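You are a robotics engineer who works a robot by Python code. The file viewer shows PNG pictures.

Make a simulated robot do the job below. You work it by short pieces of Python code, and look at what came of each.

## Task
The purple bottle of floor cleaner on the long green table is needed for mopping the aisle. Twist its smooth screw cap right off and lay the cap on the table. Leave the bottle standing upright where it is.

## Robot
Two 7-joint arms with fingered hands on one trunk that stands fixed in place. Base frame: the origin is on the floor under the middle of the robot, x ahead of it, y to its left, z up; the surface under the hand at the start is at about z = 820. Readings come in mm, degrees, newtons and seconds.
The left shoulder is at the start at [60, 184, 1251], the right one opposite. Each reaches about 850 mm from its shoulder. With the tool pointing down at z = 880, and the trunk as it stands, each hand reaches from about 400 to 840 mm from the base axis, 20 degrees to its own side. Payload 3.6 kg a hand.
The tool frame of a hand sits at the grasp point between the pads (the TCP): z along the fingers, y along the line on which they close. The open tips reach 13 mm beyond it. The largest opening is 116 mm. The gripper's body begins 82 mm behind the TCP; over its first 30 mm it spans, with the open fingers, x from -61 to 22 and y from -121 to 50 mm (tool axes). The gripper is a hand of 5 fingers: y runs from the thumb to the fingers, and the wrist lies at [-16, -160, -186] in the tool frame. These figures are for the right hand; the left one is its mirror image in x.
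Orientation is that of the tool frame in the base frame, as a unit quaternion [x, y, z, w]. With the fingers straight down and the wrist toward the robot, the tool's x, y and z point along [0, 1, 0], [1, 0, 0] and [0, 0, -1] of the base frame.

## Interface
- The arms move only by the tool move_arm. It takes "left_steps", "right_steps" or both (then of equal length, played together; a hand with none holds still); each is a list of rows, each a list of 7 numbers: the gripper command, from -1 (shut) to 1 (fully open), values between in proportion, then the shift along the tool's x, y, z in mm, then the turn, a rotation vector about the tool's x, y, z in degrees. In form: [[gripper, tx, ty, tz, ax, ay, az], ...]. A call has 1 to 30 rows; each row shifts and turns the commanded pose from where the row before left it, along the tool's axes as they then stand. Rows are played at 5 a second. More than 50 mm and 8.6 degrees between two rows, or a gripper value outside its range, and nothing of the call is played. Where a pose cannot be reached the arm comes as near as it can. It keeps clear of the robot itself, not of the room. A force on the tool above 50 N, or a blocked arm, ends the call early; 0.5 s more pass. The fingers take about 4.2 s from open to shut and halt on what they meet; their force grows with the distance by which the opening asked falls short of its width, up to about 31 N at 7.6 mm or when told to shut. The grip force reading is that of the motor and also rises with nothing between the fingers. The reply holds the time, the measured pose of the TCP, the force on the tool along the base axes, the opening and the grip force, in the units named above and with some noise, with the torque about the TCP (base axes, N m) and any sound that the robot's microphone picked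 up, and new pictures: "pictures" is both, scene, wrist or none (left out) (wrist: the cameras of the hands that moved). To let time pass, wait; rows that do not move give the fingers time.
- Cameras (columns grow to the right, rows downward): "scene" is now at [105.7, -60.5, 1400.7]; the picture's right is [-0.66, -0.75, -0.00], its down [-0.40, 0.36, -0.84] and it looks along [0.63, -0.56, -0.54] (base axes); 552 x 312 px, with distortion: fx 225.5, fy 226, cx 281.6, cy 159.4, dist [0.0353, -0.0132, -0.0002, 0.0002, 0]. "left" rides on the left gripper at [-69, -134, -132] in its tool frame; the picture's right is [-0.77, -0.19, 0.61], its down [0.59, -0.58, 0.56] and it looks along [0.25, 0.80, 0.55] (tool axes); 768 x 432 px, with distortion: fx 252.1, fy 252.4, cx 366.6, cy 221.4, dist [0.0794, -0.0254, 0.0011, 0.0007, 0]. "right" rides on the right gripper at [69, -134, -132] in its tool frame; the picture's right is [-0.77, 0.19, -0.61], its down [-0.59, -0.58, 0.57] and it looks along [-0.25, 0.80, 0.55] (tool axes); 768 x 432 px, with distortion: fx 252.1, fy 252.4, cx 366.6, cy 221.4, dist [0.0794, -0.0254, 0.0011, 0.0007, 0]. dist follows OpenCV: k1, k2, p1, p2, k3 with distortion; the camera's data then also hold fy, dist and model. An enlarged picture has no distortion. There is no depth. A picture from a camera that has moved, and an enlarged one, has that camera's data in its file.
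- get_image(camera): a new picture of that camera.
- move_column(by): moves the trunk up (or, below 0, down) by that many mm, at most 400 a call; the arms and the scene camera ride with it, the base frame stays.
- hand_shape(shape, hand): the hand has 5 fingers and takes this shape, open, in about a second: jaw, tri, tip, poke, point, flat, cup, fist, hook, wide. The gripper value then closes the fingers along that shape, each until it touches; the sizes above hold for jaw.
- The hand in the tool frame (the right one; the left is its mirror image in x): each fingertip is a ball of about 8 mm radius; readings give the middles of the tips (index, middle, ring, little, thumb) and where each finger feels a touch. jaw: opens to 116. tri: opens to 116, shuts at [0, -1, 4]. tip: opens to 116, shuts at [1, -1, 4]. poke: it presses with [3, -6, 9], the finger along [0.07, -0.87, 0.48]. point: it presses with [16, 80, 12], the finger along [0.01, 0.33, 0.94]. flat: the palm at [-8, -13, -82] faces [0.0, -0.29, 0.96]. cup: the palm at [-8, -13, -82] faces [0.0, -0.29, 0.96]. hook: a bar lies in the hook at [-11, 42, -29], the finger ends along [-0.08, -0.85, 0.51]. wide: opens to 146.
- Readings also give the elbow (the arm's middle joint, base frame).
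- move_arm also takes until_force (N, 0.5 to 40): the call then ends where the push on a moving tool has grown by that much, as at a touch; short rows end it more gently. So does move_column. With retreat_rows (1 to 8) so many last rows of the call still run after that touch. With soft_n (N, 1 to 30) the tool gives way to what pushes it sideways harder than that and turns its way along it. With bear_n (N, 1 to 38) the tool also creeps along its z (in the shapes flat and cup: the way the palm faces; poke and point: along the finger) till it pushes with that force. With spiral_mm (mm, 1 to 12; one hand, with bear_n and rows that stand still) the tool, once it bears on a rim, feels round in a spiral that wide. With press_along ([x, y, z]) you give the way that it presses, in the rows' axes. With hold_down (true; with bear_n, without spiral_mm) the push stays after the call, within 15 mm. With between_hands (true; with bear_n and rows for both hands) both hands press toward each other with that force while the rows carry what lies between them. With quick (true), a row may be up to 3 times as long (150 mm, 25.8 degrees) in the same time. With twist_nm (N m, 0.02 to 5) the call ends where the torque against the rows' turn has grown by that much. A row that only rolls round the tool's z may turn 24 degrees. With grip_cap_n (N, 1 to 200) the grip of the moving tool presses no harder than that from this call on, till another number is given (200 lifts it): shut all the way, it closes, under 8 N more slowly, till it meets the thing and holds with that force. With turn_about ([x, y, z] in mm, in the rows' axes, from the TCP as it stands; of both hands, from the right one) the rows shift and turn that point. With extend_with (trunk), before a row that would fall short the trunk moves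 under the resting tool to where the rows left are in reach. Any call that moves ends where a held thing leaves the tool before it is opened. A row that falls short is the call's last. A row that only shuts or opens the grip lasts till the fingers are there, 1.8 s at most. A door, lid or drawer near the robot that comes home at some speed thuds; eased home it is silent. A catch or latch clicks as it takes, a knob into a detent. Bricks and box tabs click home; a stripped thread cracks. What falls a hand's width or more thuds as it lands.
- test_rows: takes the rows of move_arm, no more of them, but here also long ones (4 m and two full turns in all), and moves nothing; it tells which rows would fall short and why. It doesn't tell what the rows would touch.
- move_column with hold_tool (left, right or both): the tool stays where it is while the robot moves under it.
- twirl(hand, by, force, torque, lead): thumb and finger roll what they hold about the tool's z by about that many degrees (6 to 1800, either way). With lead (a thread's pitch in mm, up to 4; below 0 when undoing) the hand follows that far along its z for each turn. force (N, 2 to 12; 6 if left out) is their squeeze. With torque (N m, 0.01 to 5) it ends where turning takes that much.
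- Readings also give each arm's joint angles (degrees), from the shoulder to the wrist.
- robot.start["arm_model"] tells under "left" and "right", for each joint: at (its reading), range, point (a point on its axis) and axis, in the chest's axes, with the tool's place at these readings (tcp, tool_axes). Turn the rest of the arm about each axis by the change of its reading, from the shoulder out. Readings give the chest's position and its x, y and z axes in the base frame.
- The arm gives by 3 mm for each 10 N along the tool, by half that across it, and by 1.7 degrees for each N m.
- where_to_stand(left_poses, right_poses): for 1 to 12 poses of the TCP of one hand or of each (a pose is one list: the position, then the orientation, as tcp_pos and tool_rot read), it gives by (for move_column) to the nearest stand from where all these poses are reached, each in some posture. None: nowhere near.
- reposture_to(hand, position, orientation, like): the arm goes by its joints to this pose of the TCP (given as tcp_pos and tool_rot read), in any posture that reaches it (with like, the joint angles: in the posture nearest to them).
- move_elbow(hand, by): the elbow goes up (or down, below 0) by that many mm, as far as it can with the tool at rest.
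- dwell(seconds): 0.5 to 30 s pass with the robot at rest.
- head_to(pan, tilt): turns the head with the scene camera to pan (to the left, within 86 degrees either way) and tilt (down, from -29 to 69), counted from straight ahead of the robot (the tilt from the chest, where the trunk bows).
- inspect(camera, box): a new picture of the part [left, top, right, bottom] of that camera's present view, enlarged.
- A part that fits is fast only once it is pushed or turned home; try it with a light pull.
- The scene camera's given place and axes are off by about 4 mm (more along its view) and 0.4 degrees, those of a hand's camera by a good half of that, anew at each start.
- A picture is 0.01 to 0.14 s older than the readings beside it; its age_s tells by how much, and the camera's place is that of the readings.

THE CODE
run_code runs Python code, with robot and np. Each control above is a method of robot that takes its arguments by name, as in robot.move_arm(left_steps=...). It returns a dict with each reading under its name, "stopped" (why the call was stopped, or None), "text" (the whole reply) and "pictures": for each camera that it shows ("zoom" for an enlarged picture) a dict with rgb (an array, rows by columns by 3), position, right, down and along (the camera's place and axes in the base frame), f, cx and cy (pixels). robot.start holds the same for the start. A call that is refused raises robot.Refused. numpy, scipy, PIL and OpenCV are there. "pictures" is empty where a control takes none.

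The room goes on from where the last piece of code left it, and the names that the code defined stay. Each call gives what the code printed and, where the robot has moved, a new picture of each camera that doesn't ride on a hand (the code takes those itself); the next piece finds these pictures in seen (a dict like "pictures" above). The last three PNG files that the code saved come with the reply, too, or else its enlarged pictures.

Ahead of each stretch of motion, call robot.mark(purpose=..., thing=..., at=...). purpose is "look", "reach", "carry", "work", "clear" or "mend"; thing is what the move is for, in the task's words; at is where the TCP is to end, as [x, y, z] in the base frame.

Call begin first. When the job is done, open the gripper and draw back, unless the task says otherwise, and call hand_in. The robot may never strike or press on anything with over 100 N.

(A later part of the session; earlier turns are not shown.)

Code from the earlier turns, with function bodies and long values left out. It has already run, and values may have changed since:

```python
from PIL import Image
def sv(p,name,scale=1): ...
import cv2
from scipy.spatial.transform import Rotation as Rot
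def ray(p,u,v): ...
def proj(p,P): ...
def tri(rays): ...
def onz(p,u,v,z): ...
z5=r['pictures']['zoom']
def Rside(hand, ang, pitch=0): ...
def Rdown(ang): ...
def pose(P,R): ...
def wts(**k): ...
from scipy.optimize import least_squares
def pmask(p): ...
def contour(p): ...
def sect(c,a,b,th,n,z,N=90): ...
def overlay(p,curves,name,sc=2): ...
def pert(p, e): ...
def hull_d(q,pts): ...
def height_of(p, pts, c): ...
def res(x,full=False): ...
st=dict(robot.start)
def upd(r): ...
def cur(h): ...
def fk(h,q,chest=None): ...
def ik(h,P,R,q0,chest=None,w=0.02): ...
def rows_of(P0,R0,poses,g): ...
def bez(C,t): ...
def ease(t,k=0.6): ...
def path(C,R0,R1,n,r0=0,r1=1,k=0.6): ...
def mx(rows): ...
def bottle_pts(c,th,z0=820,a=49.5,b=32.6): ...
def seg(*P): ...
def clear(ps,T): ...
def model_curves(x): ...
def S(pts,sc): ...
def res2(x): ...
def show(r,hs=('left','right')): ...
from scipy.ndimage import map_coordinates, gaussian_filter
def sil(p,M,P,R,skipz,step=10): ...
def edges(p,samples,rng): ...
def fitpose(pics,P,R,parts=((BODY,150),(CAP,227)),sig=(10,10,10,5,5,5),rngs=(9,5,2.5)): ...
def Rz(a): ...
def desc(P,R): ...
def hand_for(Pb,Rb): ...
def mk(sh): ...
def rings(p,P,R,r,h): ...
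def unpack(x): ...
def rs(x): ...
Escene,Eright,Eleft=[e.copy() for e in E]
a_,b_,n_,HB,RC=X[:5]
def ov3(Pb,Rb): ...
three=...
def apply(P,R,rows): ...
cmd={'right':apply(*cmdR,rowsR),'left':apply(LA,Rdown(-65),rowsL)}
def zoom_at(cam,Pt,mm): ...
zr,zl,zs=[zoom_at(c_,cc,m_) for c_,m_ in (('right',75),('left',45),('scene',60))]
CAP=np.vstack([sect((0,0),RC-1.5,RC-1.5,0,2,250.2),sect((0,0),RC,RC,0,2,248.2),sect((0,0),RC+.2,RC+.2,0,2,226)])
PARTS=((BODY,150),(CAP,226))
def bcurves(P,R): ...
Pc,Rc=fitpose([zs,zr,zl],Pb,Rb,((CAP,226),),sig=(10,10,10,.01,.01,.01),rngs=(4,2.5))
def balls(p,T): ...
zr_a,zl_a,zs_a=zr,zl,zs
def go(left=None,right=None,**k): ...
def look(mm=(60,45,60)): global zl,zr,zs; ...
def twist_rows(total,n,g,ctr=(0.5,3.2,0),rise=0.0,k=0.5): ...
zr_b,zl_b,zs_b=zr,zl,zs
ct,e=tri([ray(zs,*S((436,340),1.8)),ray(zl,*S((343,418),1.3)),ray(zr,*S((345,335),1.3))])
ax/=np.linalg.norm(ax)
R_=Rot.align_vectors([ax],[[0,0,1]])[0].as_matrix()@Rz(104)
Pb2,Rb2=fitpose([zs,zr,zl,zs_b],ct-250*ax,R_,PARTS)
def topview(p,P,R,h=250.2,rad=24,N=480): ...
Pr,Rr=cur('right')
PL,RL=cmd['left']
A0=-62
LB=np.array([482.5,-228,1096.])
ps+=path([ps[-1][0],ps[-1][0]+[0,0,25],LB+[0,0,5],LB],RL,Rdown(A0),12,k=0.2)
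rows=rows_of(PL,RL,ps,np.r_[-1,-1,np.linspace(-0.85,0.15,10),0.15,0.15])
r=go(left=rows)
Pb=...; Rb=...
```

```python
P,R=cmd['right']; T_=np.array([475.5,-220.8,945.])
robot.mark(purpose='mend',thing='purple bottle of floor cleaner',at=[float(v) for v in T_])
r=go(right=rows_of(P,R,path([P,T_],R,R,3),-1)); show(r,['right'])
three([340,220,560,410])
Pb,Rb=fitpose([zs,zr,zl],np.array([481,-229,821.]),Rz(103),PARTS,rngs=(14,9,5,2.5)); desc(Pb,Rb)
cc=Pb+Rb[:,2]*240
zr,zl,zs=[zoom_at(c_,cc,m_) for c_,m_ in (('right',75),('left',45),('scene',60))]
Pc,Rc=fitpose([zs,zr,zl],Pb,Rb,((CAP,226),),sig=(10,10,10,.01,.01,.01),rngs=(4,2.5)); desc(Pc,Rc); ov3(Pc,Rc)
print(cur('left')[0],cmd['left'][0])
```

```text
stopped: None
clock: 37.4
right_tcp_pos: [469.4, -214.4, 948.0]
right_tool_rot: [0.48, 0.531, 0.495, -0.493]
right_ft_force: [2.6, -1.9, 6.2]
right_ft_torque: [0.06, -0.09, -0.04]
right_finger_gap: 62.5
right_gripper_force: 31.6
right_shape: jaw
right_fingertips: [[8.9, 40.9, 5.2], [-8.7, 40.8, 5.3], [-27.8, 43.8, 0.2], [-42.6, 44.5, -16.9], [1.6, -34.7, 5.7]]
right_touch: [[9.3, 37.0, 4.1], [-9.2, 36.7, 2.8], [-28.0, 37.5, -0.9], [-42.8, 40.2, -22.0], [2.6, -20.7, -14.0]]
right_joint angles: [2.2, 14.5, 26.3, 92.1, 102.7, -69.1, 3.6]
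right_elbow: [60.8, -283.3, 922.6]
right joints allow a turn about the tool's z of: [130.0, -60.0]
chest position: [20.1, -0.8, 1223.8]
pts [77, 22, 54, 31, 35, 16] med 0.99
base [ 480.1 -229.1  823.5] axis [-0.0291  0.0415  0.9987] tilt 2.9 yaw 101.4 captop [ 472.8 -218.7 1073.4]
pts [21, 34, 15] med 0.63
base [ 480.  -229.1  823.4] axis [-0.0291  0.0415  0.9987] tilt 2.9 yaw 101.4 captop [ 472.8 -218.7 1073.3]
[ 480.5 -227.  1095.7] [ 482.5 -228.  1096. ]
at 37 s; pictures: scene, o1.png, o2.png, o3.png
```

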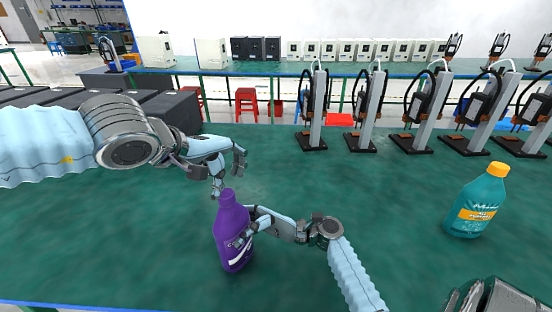

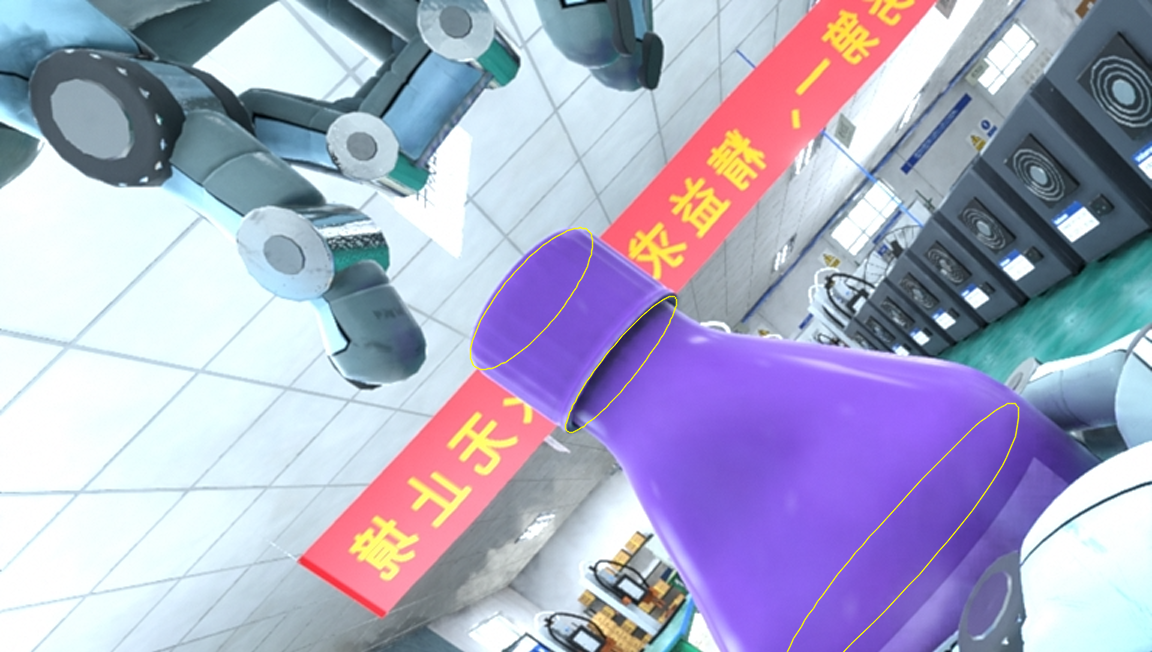

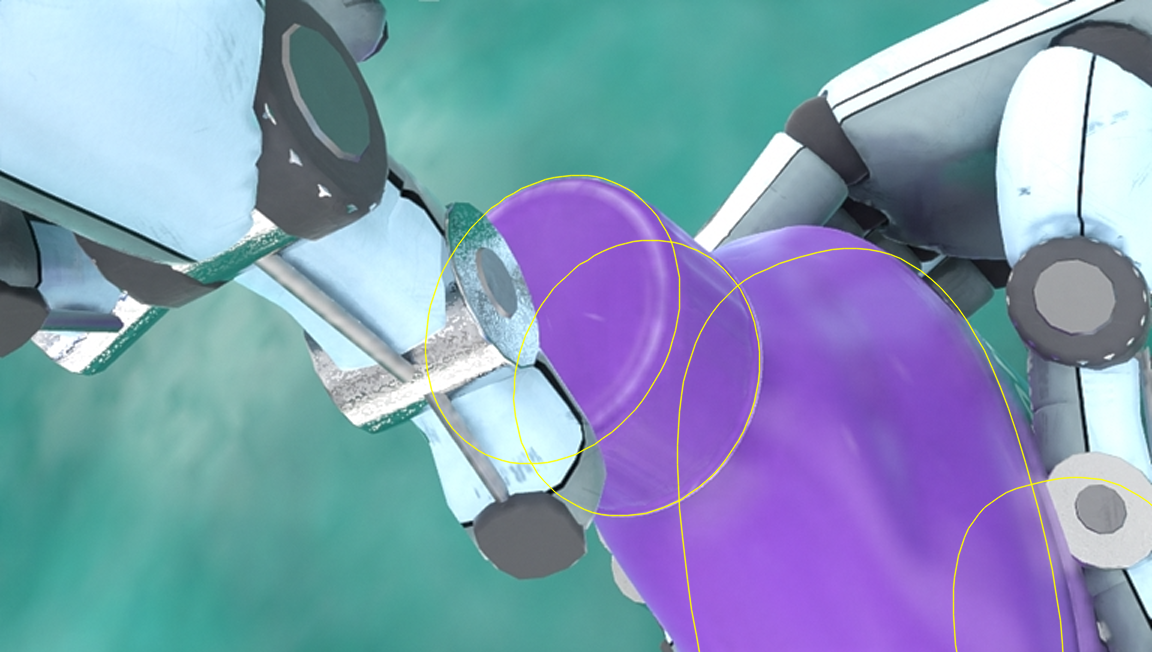

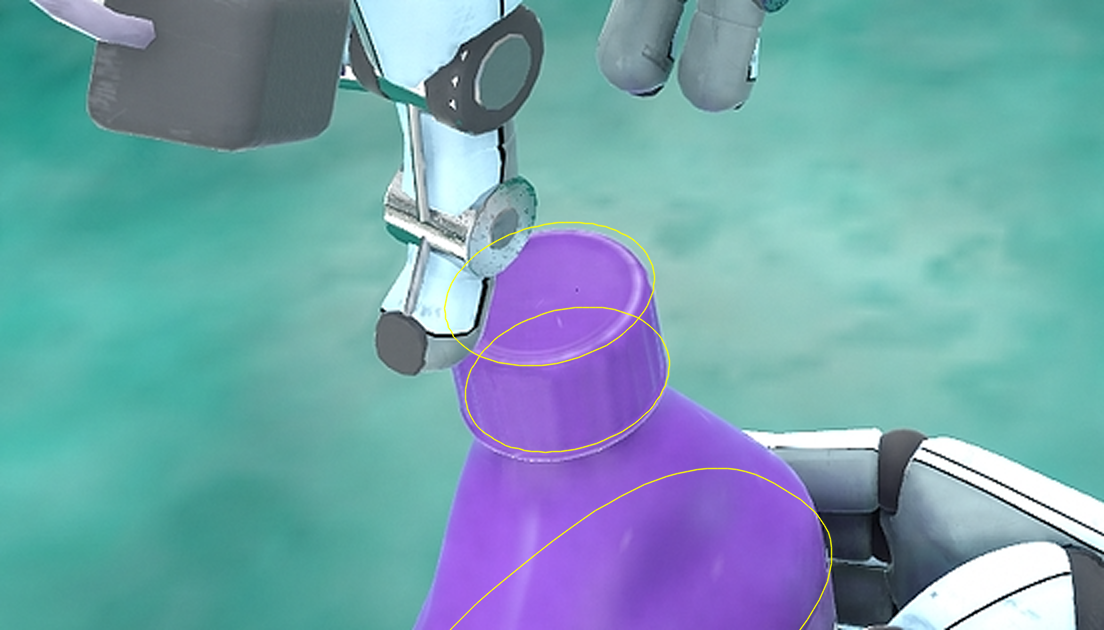

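```python
rows_prev=rows_of(P,R,path([P,T_],R,R,3),-1)
cmd['right']=apply(np.array([470.2,-209.2,949.8]),Rot.from_quat([0.48,0.536,0.492,-0.49]).as_matrix(),rows_prev); print(cmd['right'][0])
def go(left=None,right=None,**k):
    kw={}
    if left is not None: kw['left_steps']=left
    if right is not None: kw['right_steps']=right
    r=upd(robot.move_arm(**kw,**k))
    for h,rows in (('left',left),('right',right)):
        if r['stopped'] is not None: cmd[h]=cur(h)
        elif rows is not None: cmd[h]=apply(*cmd[h],rows)
    return r
Rh=R; P,R=cmd['right']; T_=np.array([476.,-220.5,944.5])
rowsR=rows_of(P,R,path([P,T_],R,Rh,3),-1)+[[-1,0,0,0,0,0,0]]*3
PL,RL=cmd['left']; CG=np.array([482.,-229.,1070.])-3*RL[:,1]
rowsL=rows_of(PL,RL,path([PL,PL,CG],RL,RL,6),0.15)
robot.mark(purpose='reach',thing='screw cap',at=[float(v) for v in CG])
r=go(left=rowsL,right=rowsR); show(r)
three([320,200,560,410])
Pb,Rb=fitpose([zs,zr,zl],np.array([481,-229,821.]),Rz(103),PARTS,rngs=(9,5,2.5)); desc(Pb,Rb)
cc=Pb+Rb[:,2]*240
zr,zl,zs=[zoom_at(c_,cc,m_) for c_,m_ in (('right',60),('left',45),('scene',60))]
Pc,Rc=fitpose([zs,zr,zl],Pb,Rb,((CAP,226),),sig=(10,10,10,.01,.01,.01),rngs=(4,2.5)); desc(Pc,Rc); ov3(Pc,Rc)
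PL,RL=cur('left'); print('cap top in left tool',RL.T@(Pc+Rc[:,2]*250.2-PL))
```

```text
[ 469.00875805 -211.6222866   947.03460362]
stopped: None
clock: 39.1
left_tcp_pos: [478.2, -226.4, 1070.2]
left_tool_rot: [0.971, 0.24, -0.003, -0.003]
left_ft_force: [-0.3, -0.1, -0.2]
left_ft_torque: [0.02, -0.03, 0.02]
left_finger_gap: 65.7
left_gripper_force: 0.1
left_shape: tri
left_fingertips: [[-9.7, 41.6, 5.6], [9.9, 40.8, 5.9], [25.3, -27.2, -50.6], [37.8, -28.8, -59.6], [0.2, -42.2, 4.6]]
left_joint angles: [104.3, 30.1, -86.1, 96.4, -106.9, 36.3, -139.5]
left_elbow: [371.2, 201.8, 1311.8]
right_tcp_pos: [475.2, -221.9, 946.7]
right_tool_rot: [0.489, 0.513, 0.497, -0.5]
right_ft_force: [-1.1, 0.2, 7.8]
right_ft_torque: [0.11, -0.04, 0.05]
right_finger_gap: 62.6
right_gripper_force: 30.7
right_shape: jaw
right_fingertips: [[10.0, 40.6, 4.7], [-9.9, 40.4, 5.1], [-27.8, 43.8, 0.2], [-42.6, 44.5, -16.9], [1.6, -34.7, 5.7]]
right_touch: [[9.8, 37.5, 3.0], [-9.8, 36.1, 2.8], [-28.7, 38.3, -2.2], [-42.8, 40.1, -20.5], [1.6, -20.1, -14.2]]
right_joint angles: [2.5, 14.9, 26.4, 91.5, 102.1, -68.1, 5.7]
right_elbow: [60.3, -284.3, 928.3]
left joints allow a turn about the tool's z of: [0.0, -80.0]
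right joints allow a turn about the tool's z of: [130.0, -50.0]
chest position: [20.7, 0.7, 1224.0]
pts [83, 15, 52, 18, 63, 14] med 0.52
base [ 482.3 -229.7  819.2] axis [ 0.0075 -0.0051  1.    ] tilt 0.52 yaw 103.4 captop [ 484.2 -231.  1069.4]
pts [15, 33, 13] med 0.6
base [ 482.1 -229.4  822.3] axis [ 0.0075 -0.0051  1.    ] tilt 0.52 yaw 103.4 captop [ 484.  -230.7 1072.5]
cap top in left tool [ 3.08851253  6.50781404 -2.39614152]
at 39 s; pictures: scene, o1.png, o2.png, o3.png
```

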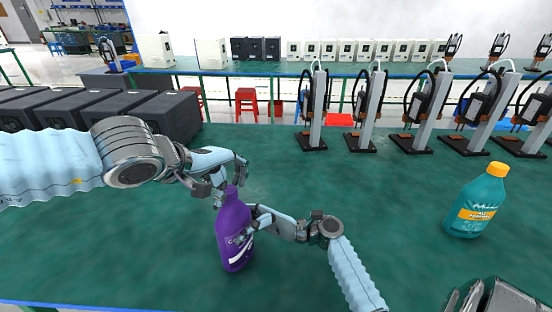

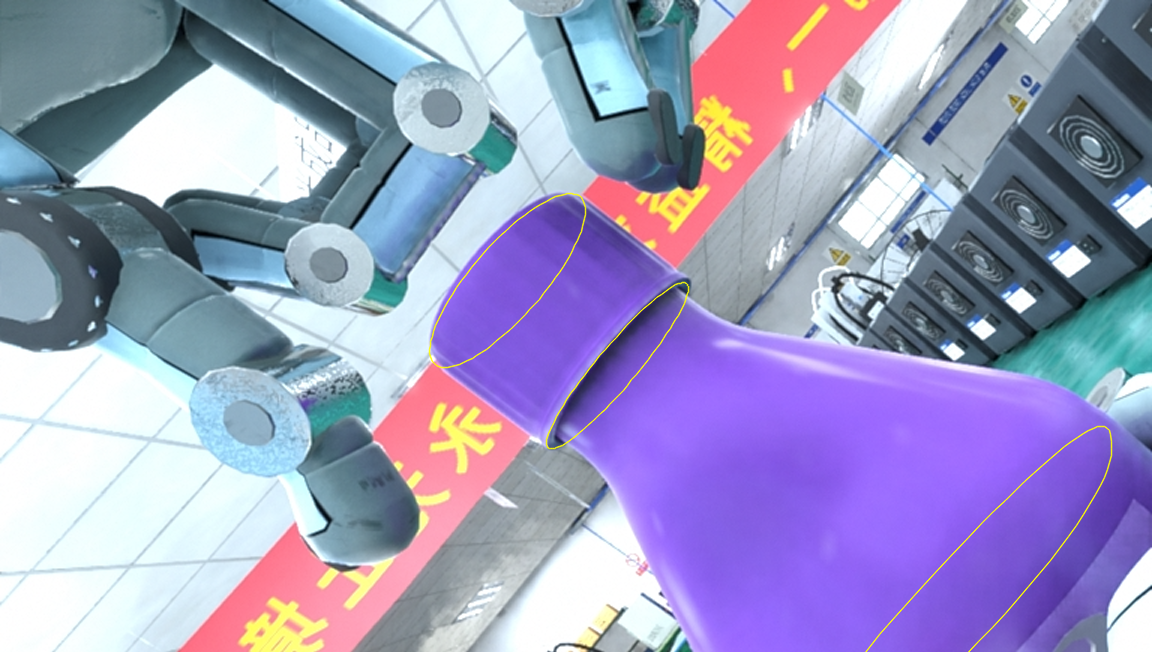

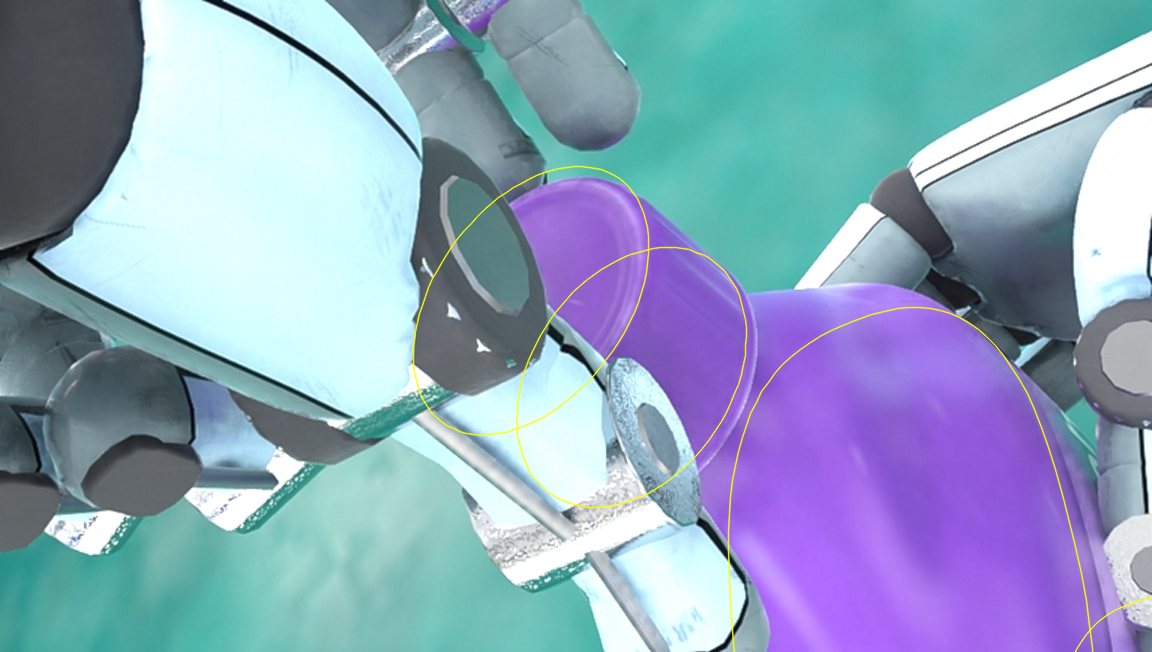

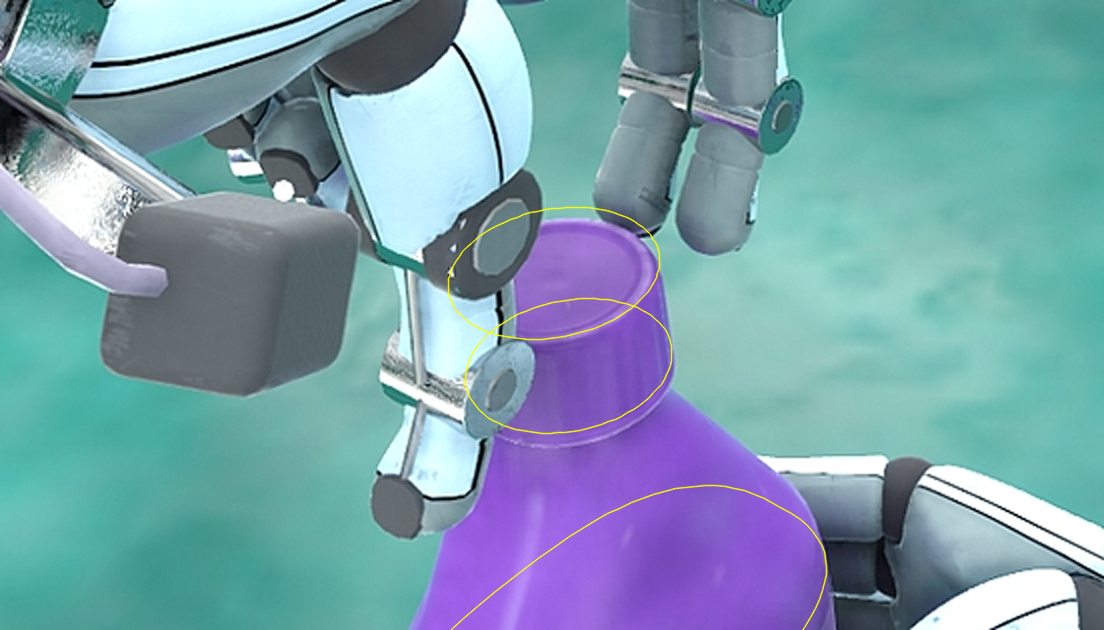

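```python
r=go(left=[[0.0,1.1,1.3,0.9,0,0,0],[-0.1,1.1,1.3,0.9,0,0,0]]+[[-1,0,0,0,0,0,0]]*3); show(r)
look()
```

```text
stopped: None
clock: 41.5
left_tcp_pos: [481.8, -228.5, 1069.0]
left_tool_rot: [0.97, 0.242, -0.001, -0.002]
left_ft_force: [-0.8, -0.7, 0.3]
left_mean force: [-0.16, -0.57, 0.1]
left_ft_torque: [-0.06, -0.08, 0.09]
left_finger_gap: 31.2
left_gripper_force: 30.9
left_shape: tri
left_fingertips: [[-10.1, 25.3, 4.9], [9.8, 27.0, 3.8], [24.8, -27.7, -60.6], [36.9, -29.0, -68.9], [0.1, -22.9, 4.1]]
left_touch: [[-7.4, 20.2, 3.5], [7.8, 22.0, 4.9], -, -, [0.8, -16.3, -2.5]]
left_joint angles: [104.0, 29.6, -86.2, 95.4, -106.9, 36.0, -139.9]
left_elbow: [366.2, 201.2, 1308.1]
right_tcp_pos: [475.3, -221.8, 946.7]
right_tool_rot: [0.49, 0.513, 0.498, -0.499]
right_ft_force: [-0.7, 0.8, 7.8]
right_mean force: [-1.4, 0.92, 7.39]
right_ft_torque: [0.06, -0.07, 0.02]
right_finger_gap: 62.6
right_gripper_force: 31.0
right_shape: jaw
right_fingertips: [[10.0, 40.6, 4.7], [-9.9, 40.4, 5.1], [-27.8, 43.8, 0.2], [-42.6, 44.5, -16.9], [1.6, -34.7, 5.7]]
right_touch: [[10.2, 37.3, 3.5], [-9.9, 36.7, 2.8], [-28.3, 37.5, -1.7], [-43.5, 40.1, -21.0], [1.8, -20.4, -14.4]]
right_joint angles: [2.4, 14.9, 26.4, 91.6, 102.1, -68.0, 5.7]
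right_elbow: [60.3, -284.3, 928.3]
left joints allow a turn about the tool's z of: [0.0, -80.0]
chest position: [20.8, 0.7, 1224.0]
at 41 s; pictures: scene, o1.png, o2.png, o3.png
```

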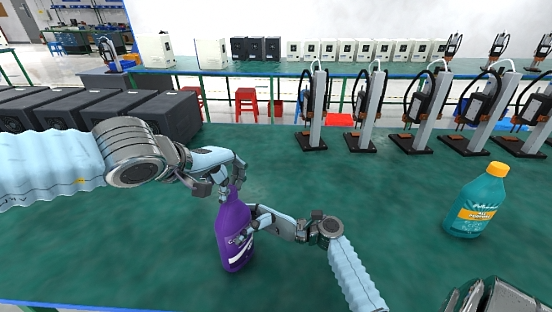

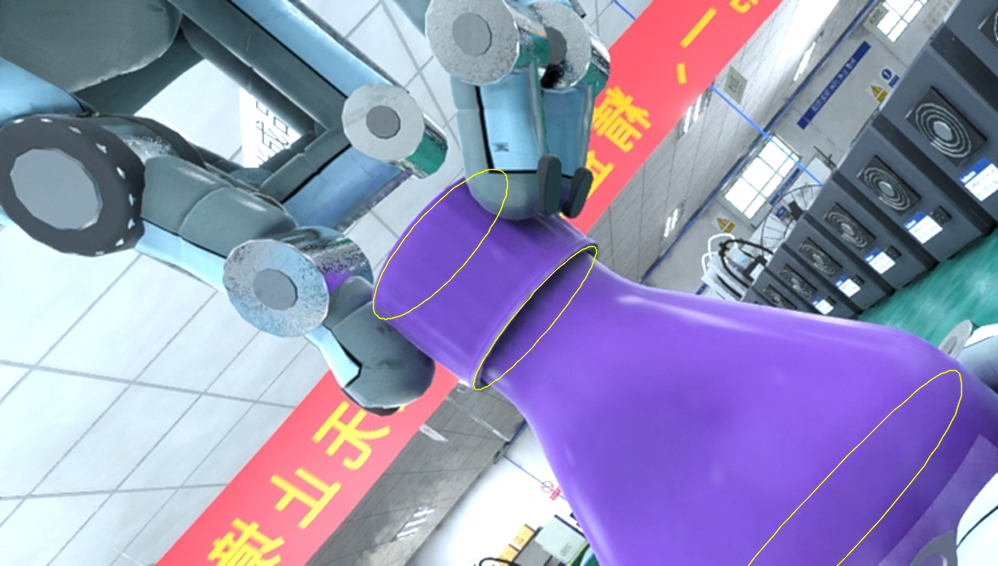

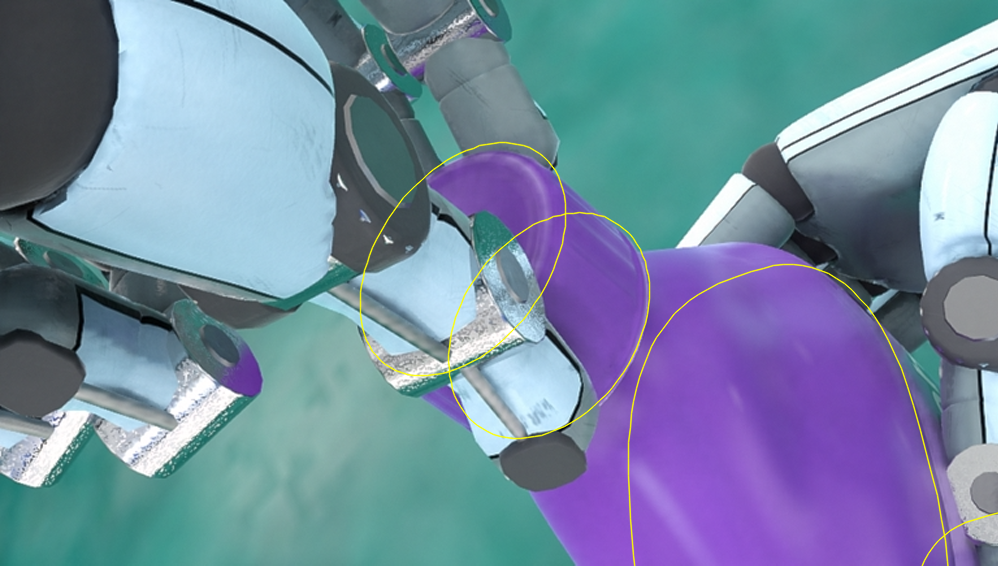

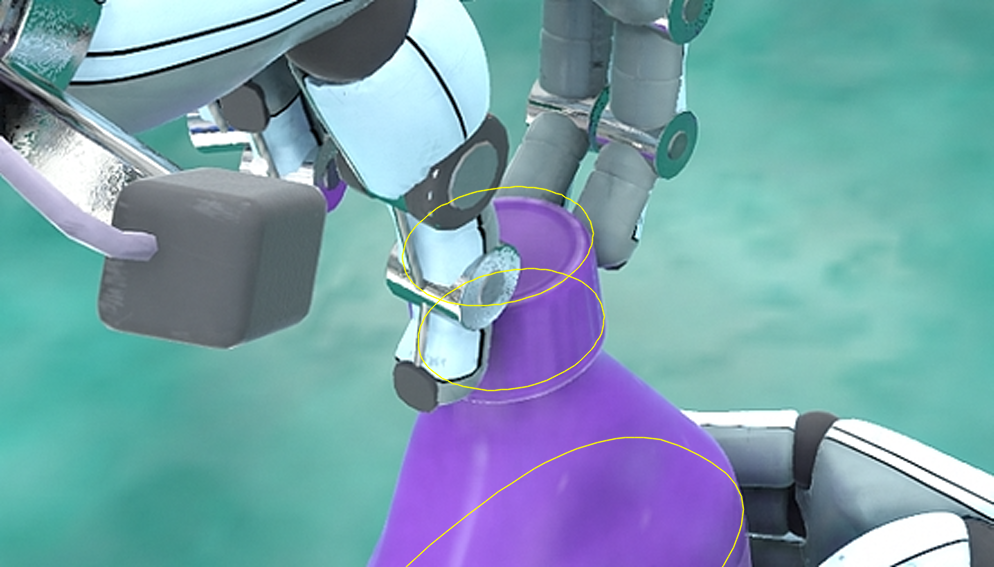

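```python
robot.mark(purpose='work',thing='screw cap',at=[482.,-229.,1069.])
def brief(r):
    print('stopped',r['stopped'],'clock',r['clock'],[l for l in r['text'].split('\n') if 'sound' in l or 'heard' in l or 'click' in l])
    for h in ('left','right'):
        P,R=cur(h); print(h,P,'cmd',cmd[h][0].round(1),'hd',np.degrees(np.arctan2(R[1,1],R[0,1])).round(1),'roterr',np.degrees(Rot.from_matrix(R@cmd[h][1].T).as_rotvec()).round(1),'F',r[h+'_ft_force'],'T',r[h+'_ft_torque'],'gap',r[h+'_finger_gap'],r[h+'_gripper_force'])
        print('   tips',r[h+'_fingertips'],'\n   touch',r.get(h+'_touch'))
r=go(left=twist_rows(18,8,-1,ctr=(0.3,3.2,0)),twist_nm=1.3); brief(r)
look()
```

```text
stopped None clock 43.4 []
left [ 478.9 -230.4 1069.2] cmd [ 483.  -228.3 1068.2] hd -45.3 roterr [-0.   0.6 -1.3] F [-0.9, -2.8, 0.8] T [-0.14, -0.04, -0.53] gap 30.0 31.1
   tips [[-10.4, 23.4, 3.7], [9.2, 27.9, 4.1], [25.8, -24.9, -65.7], [37.7, -27.4, -72.4], [2.8, -22.5, 3.7]] 
   touch [[-6.2, 19.0, 4.4], [8.3, 22.6, 4.3], None, None, [2.1, -16.1, -2.2]]
right [ 475.7 -221.7  946.8] cmd [ 476.  -220.5  944.5] hd 2.5 roterr [0.8 0.2 0.7] F [2.1, 3.4, 8.9] T [0.12, -0.08, 0.48] gap 63.0 30.6
   tips [[8.9, 42.4, 4.5], [-9.1, 41.8, 4.9], [-27.8, 43.8, 0.2], [-41.4, 45.9, -16.8], [1.6, -34.7, 5.7]] 
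   touch [[9.8, 36.8, 4.0], [-9.3, 37.5, 2.7], [-26.9, 38.3, -2.9], [-43.4, 40.4, -22.7], [2.8, -21.1, -14.5]]
at 43 s; pictures: scene, o1.png, o2.png, o3.png
```

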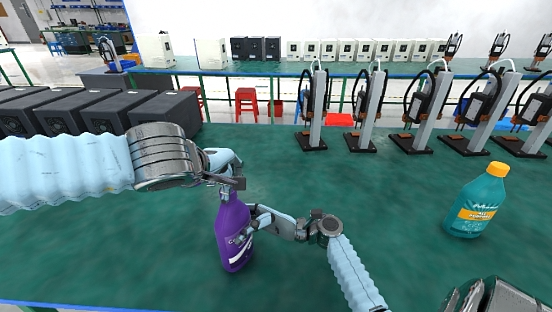

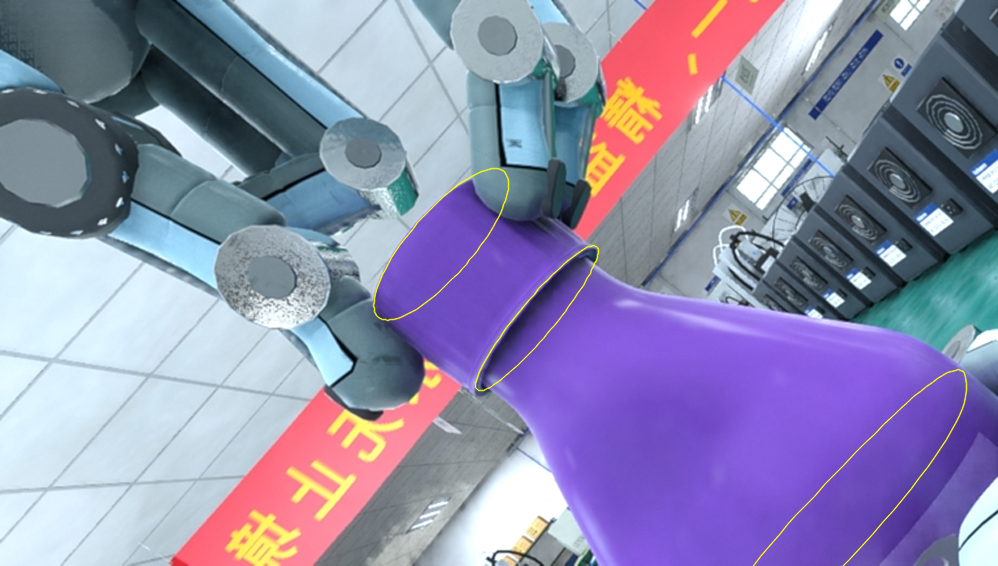

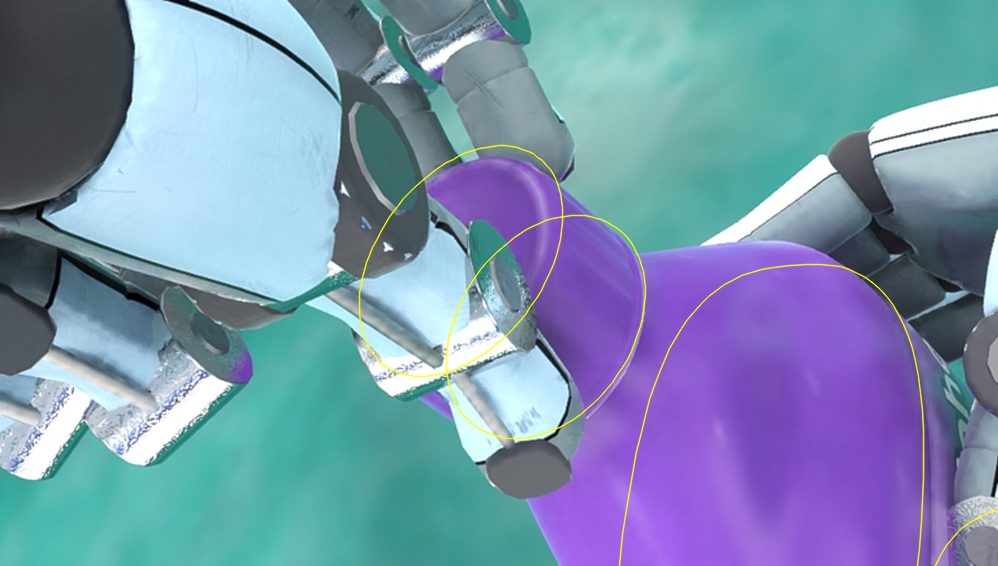

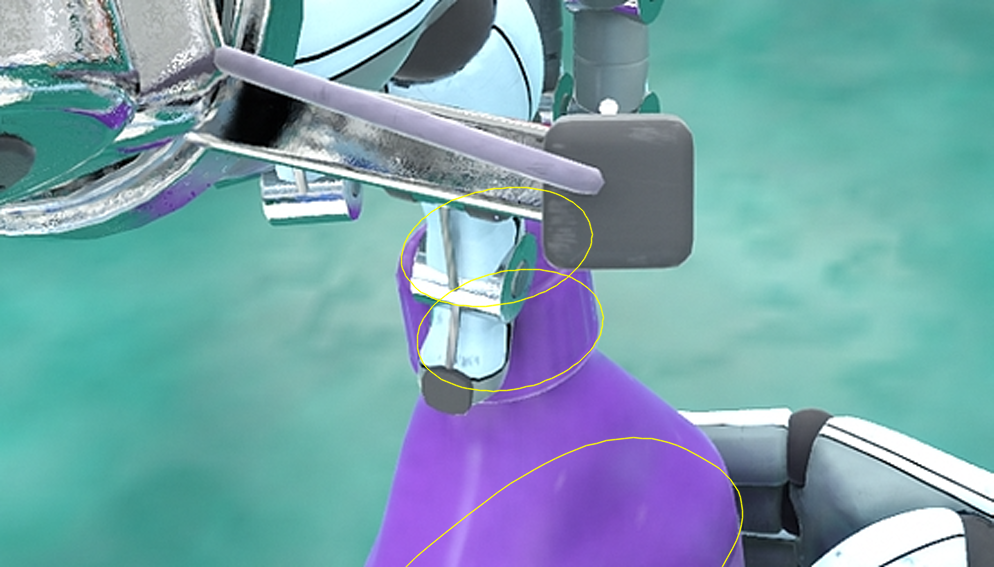

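```python
three([320,200,600,430])
Pb3,Rb3=fitpose([zs,zr,zl],Pb,Rb,PARTS,rngs=(6,4,2.5)); desc(Pb3,Rb3)
hr=zoom_at('right',cc,26); hl=zoom_at('left',cc,26)
def enh(p,k=14):
    im=p['rgb'].astype(float); gr=im.mean(2); hp=gaussian_filter(gr,1.5)-gaussian_filter(gr,10)
    return np.hstack([im,np.repeat(np.clip(128+hp*k,0,255)[...,None],3,2)]).astype(np.uint8)
Image.fromarray(np.vstack([enh(hr),enh(hl)])).save('e.png')
overlay(zl,bcurves(Pb3,Rb3),'o2.png',1.5);overlay(zr,bcurves(Pb3,Rb3),'o1.png',1.5)
```

```text
pts [82, 14, 55, 23, 63, 17] med 0.93
base [ 482.1 -230.   822. ] axis [0.0073 0.0019 1.    ] tilt 0.43 yaw 104.1 captop [ 484.  -229.5 1072.2]
at 43 s; pictures: e.png, o2.png, o1.png
```

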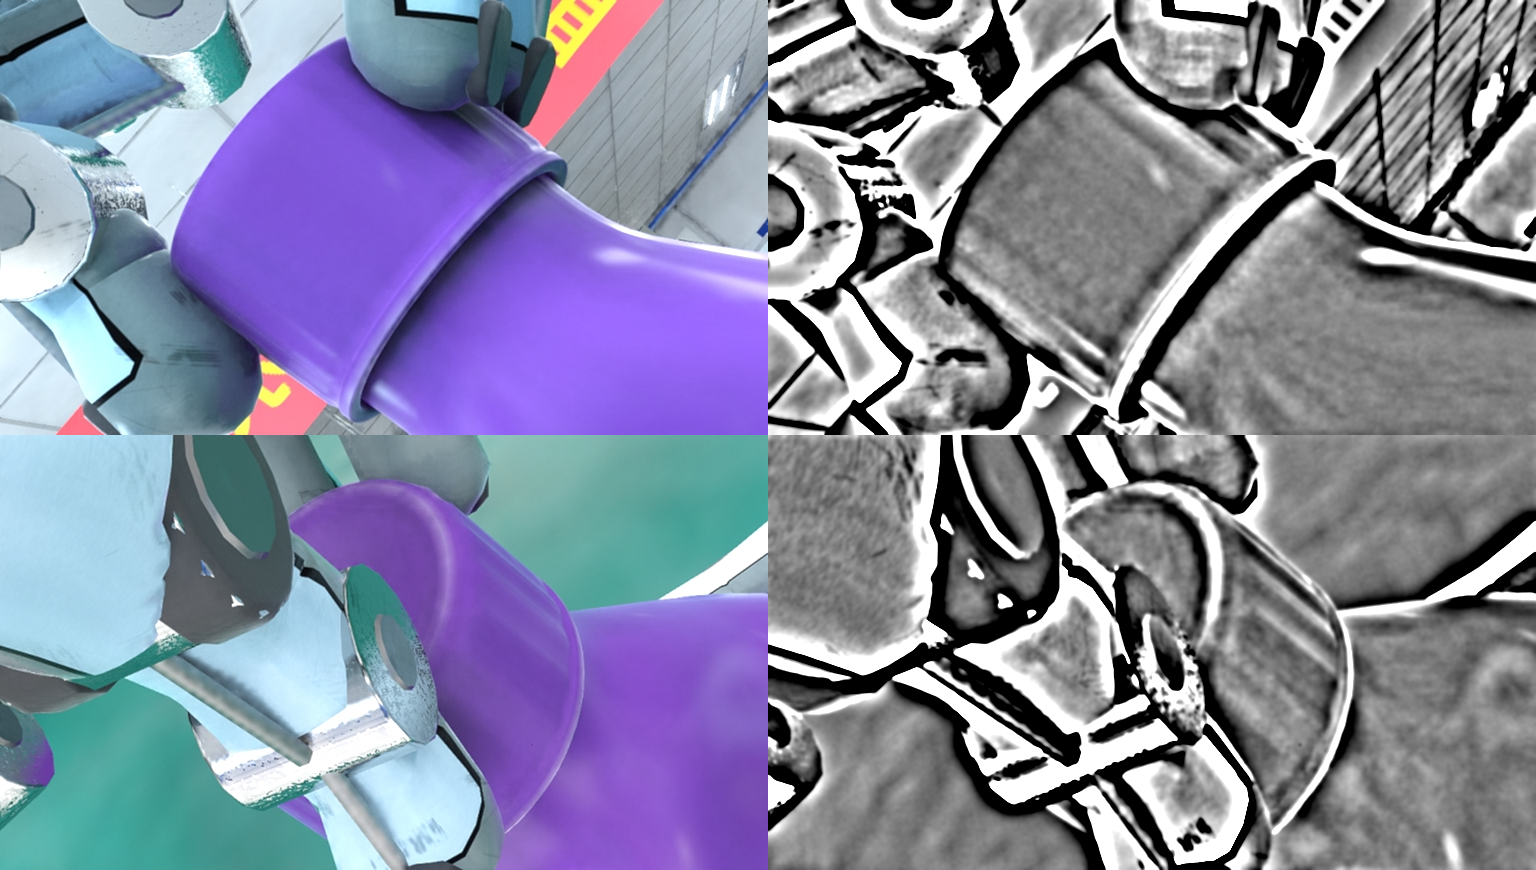

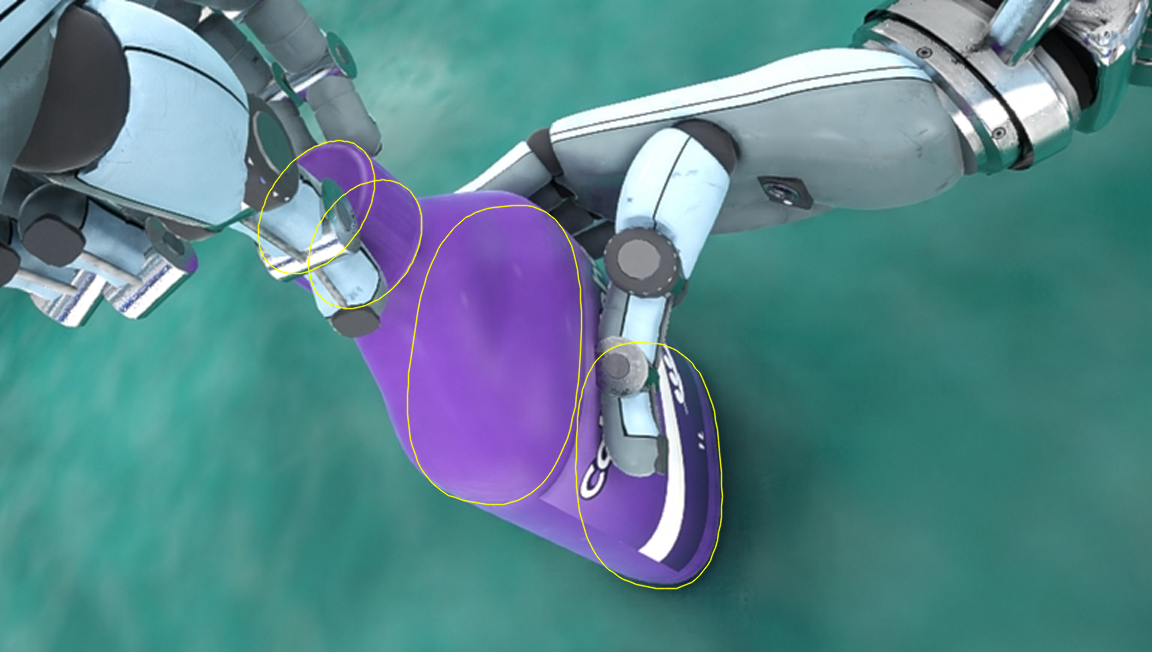

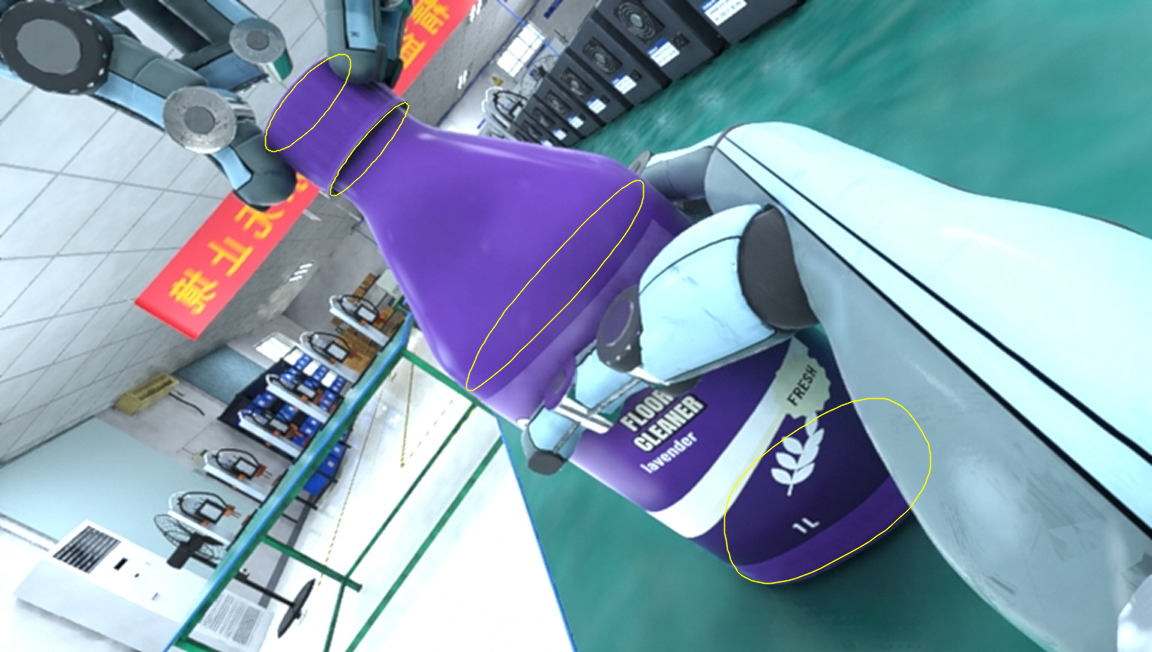

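```python
def unwrap(p,P,R,a0=150,a1=300,N=900,refit=True):
    if refit:
        import io,contextlib
        with contextlib.redirect_stdout(io.StringIO()): P,R=fitpose([p],P,R,((CAP,226),),sig=(2,2,2,.01,.01,.01),rngs=(4,2))
    A,Z=np.meshgrid(np.radians(np.linspace(a0,a1,N)),np.linspace(252,222,90))
    Rl=Rot.align_vectors([R[:,2]],[[0,0,1]])[0].as_matrix()
    Q=P+np.c_[RC*np.cos(A.ravel()),RC*np.sin(A.ravel()),Z.ravel()]@Rl.T
    uv=proj(p,Q).astype(np.float32); im=cv2.remap(np.ascontiguousarray(p['rgb'].astype(np.uint8)),uv[:,0].reshape(A.shape),uv[:,1].reshape(A.shape),cv2.INTER_CUBIC)
    gr=im.astype(float).mean(2); hp=gaussian_filter(gr,(1.5,4))-gaussian_filter(gr,(8,20))
    o=np.ascontiguousarray(np.vstack([im,np.repeat(np.clip(128+hp*22,0,255)[...,None],3,2).astype(np.uint8)]))
    for a in range(a0,a1,10): cv2.putText(o,'|%d'%a,(int((a-a0)/(a1-a0)*N),12),0,0.4,(255,255,0))
    return o
Image.fromarray(np.vstack([unwrap(zr_a,np.array([479.2,-226.1,821.5]),Rot.align_vectors([[0.0125,-0.0032,1]],[[0,0,1]])[0].as_matrix()),unwrap(zr_b,Pb2+[-2,0,2],Rb2),unwrap(hr,Pb3,Rb3)])).save('u.png')
hr1=hr
```

```text
at 43 s; pictures: u.png
```

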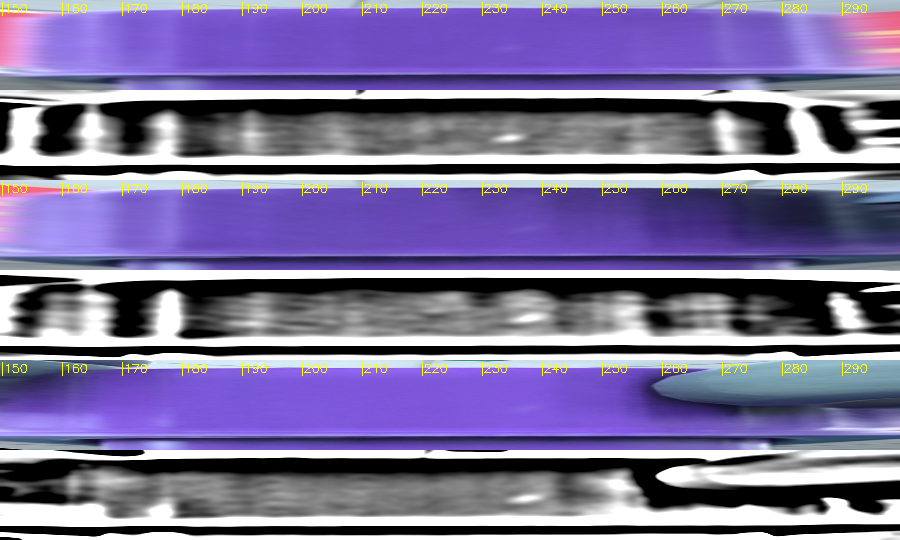

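```python
r=go(left=twist_rows(10,4,-1,ctr=(0.3,3.2,0)),twist_nm=1.0); brief(r)
hr=zoom_at('right',cc,26); hl=zoom_at('left',cc,32)
Image.fromarray(np.vstack([unwrap(hr1,Pb3,Rb3),unwrap(hr,Pb3,Rb3)])).save('u.png')
Image.fromarray(np.hstack([hr['rgb'],hl['rgb']]).astype(np.uint8)).save('e.png')
```

```text
stopped None clock 44.6 []
left [ 479.6 -231.6 1068.6] cmd [ 482.7 -228.8 1068.2] hd -35.0 roterr [-0.3  0.2 -1. ] F [-2.7, -6.3, 0.1] T [-0.07, -0.07, -0.12] gap 27.3 30.9
   tips [[-9.1, 17.7, 4.2], [8.2, 27.1, 4.4], [25.8, -24.9, -65.7], [37.7, -27.4, -72.4], [-4.2, -17.3, 2.7]] 
   touch [[-4.2, 15.1, 4.8], [8.4, 22.1, 3.9], None, None, [-1.2, -13.1, -1.1]]
right [ 477.5 -217.5  947.4] cmd [ 476.  -220.5  944.5] hd 2.1 roterr [0.6 0.3 0.4] F [3.9, 7.4, 7.7] T [-0.09, 0.09, 0.2] gap 63.1 31.1
   tips [[8.8, 41.9, 6.3], [-10.8, 42.0, 5.2], [-27.8, 43.8, 0.2], [-41.4, 45.9, -16.8], [-0.5, -33.0, 6.5]] 
   touch [[9.4, 37.7, 3.8], [-10.4, 37.5, 4.2], [-27.1, 38.1, -2.2], [-42.7, 40.9, -22.2], [2.4, -20.2, -14.5]]
at 45 s; pictures: scene, u.png, e.png
```

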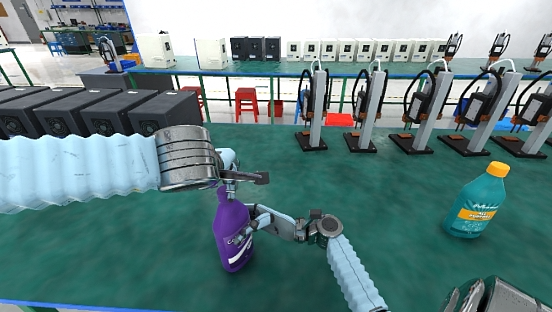

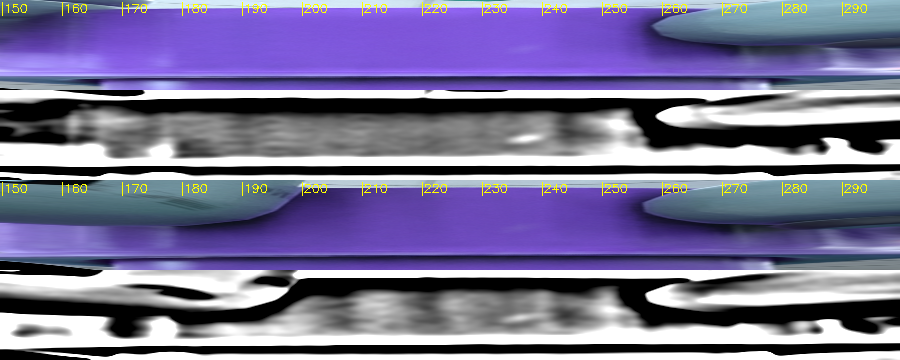

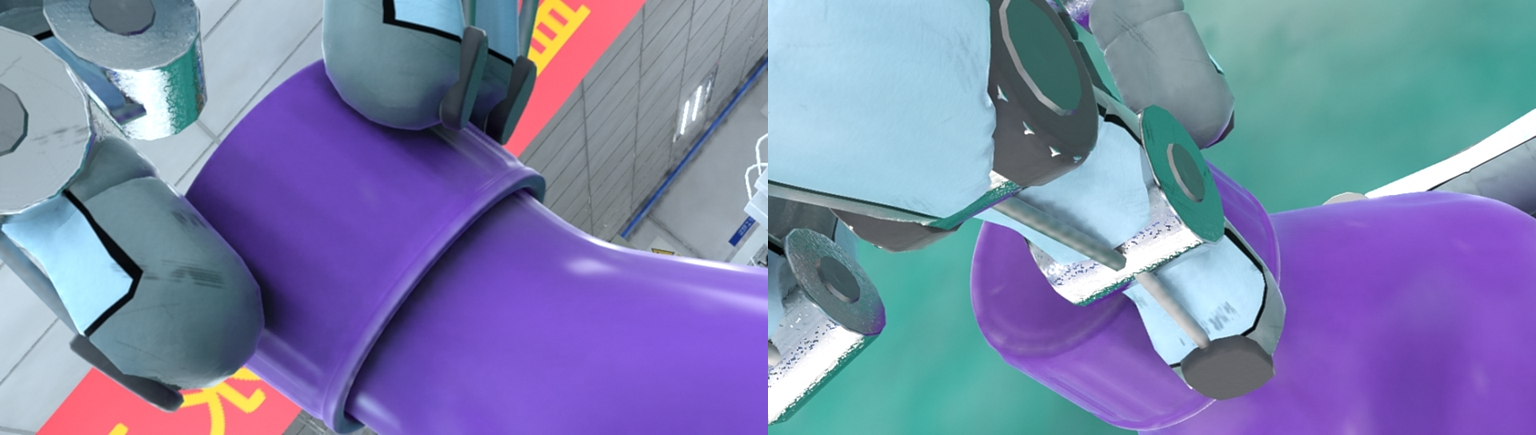

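```python
def capctr(r=None):
    t=np.array([v for v in st['left_touch'] if v is not None])[:,:2]
    return least_squares(lambda c:np.linalg.norm(t-c,axis=1)-19.6,[0,3]).x
import io,contextlib
def cap_left(guess,pics,sz=0.3):
    PL,RL=cur('left'); top=PL+RL@np.array(guess,float)
    with contextlib.redirect_stdout(io.StringIO()):
        P,R=fitpose(pics,top-[0,0,250.2],np.eye(3),((CAP,226),),sig=(10,10,sz,.01,.01,.01),rngs=(5,3,2))
    return RL.T@(P+[0,0,250.2]-PL),P
c0=capctr(); print('touch',c0,'left cam',cap_left([*c0,-1.8],[hl],0.02)[0],'both',cap_left([*c0,-1.8],[hl,hr],0.02)[0])
robot.mark(purpose='mend',thing='screw cap',at=[483.,-227.,1068.])
r=go(left=[[-0.05,0,0,0,0,0,0]]); brief(r)
hr=zoom_at('right',cc,35); hl=zoom_at('left',cc,35)
a1,P1=cap_left([2,2,-2],[hl],0.02); a2,P2=cap_left([2,2,-2],[hl,hr],0.02); print(a1,a2,P2)
overlay(hl,bcurves(P2,np.eye(3))[2:],'o1.png',1.3); overlay(hr,bcurves(P2,np.eye(3))[2:],'o2.png',1.3)
```

```text
touch [10.74345659  2.53288778] left cam [11.42859751  1.28135376 -1.8033865 ] both [11.33044777  1.07604503 -1.80360331]
stopped None clock 47.4 []
left [ 479.6 -232.1 1070.5] cmd [ 482.7 -228.8 1068.2] hd -34.6 roterr [-0.   0.8 -0.6] F [-0.3, 0.1, 0.3] T [0.02, 0.05, -0.01] gap 55.6 0.1
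   tips [[-9.6, 35.2, 4.9], [9.7, 36.3, 4.1], [26.1, -27.1, -50.9], [37.2, -29.1, -60.6], [0.1, -36.7, 5.0]] 
   touch None
right [ 475.5 -221.3  948.5] cmd [ 476.  -220.5  944.5] hd 1.8 roterr [0.7 0.1 0. ] F [-1.4, 0.9, 7.4] T [0.1, -0.09, 0.04] gap 63.1 31.0
   tips [[9.4, 41.5, 5.4], [-8.9, 41.7, 5.3], [-27.8, 43.8, 0.2], [-42.7, 45.1, -16.7], [0.7, -34.3, 5.8]] 
   touch [[9.2, 36.1, 4.0], [-9.2, 37.2, 2.7], [-27.5, 38.1, -2.8], [-44.1, 41.6, -22.0], [2.1, -20.9, -13.4]]
[ 2.63444366  1.65277394 -2.00120169] [ 2.68620903  1.29244351 -1.98997433] [ 482.21471308 -230.62058493  822.25466968]
at 47 s; pictures: scene, o1.png, o2.png
```

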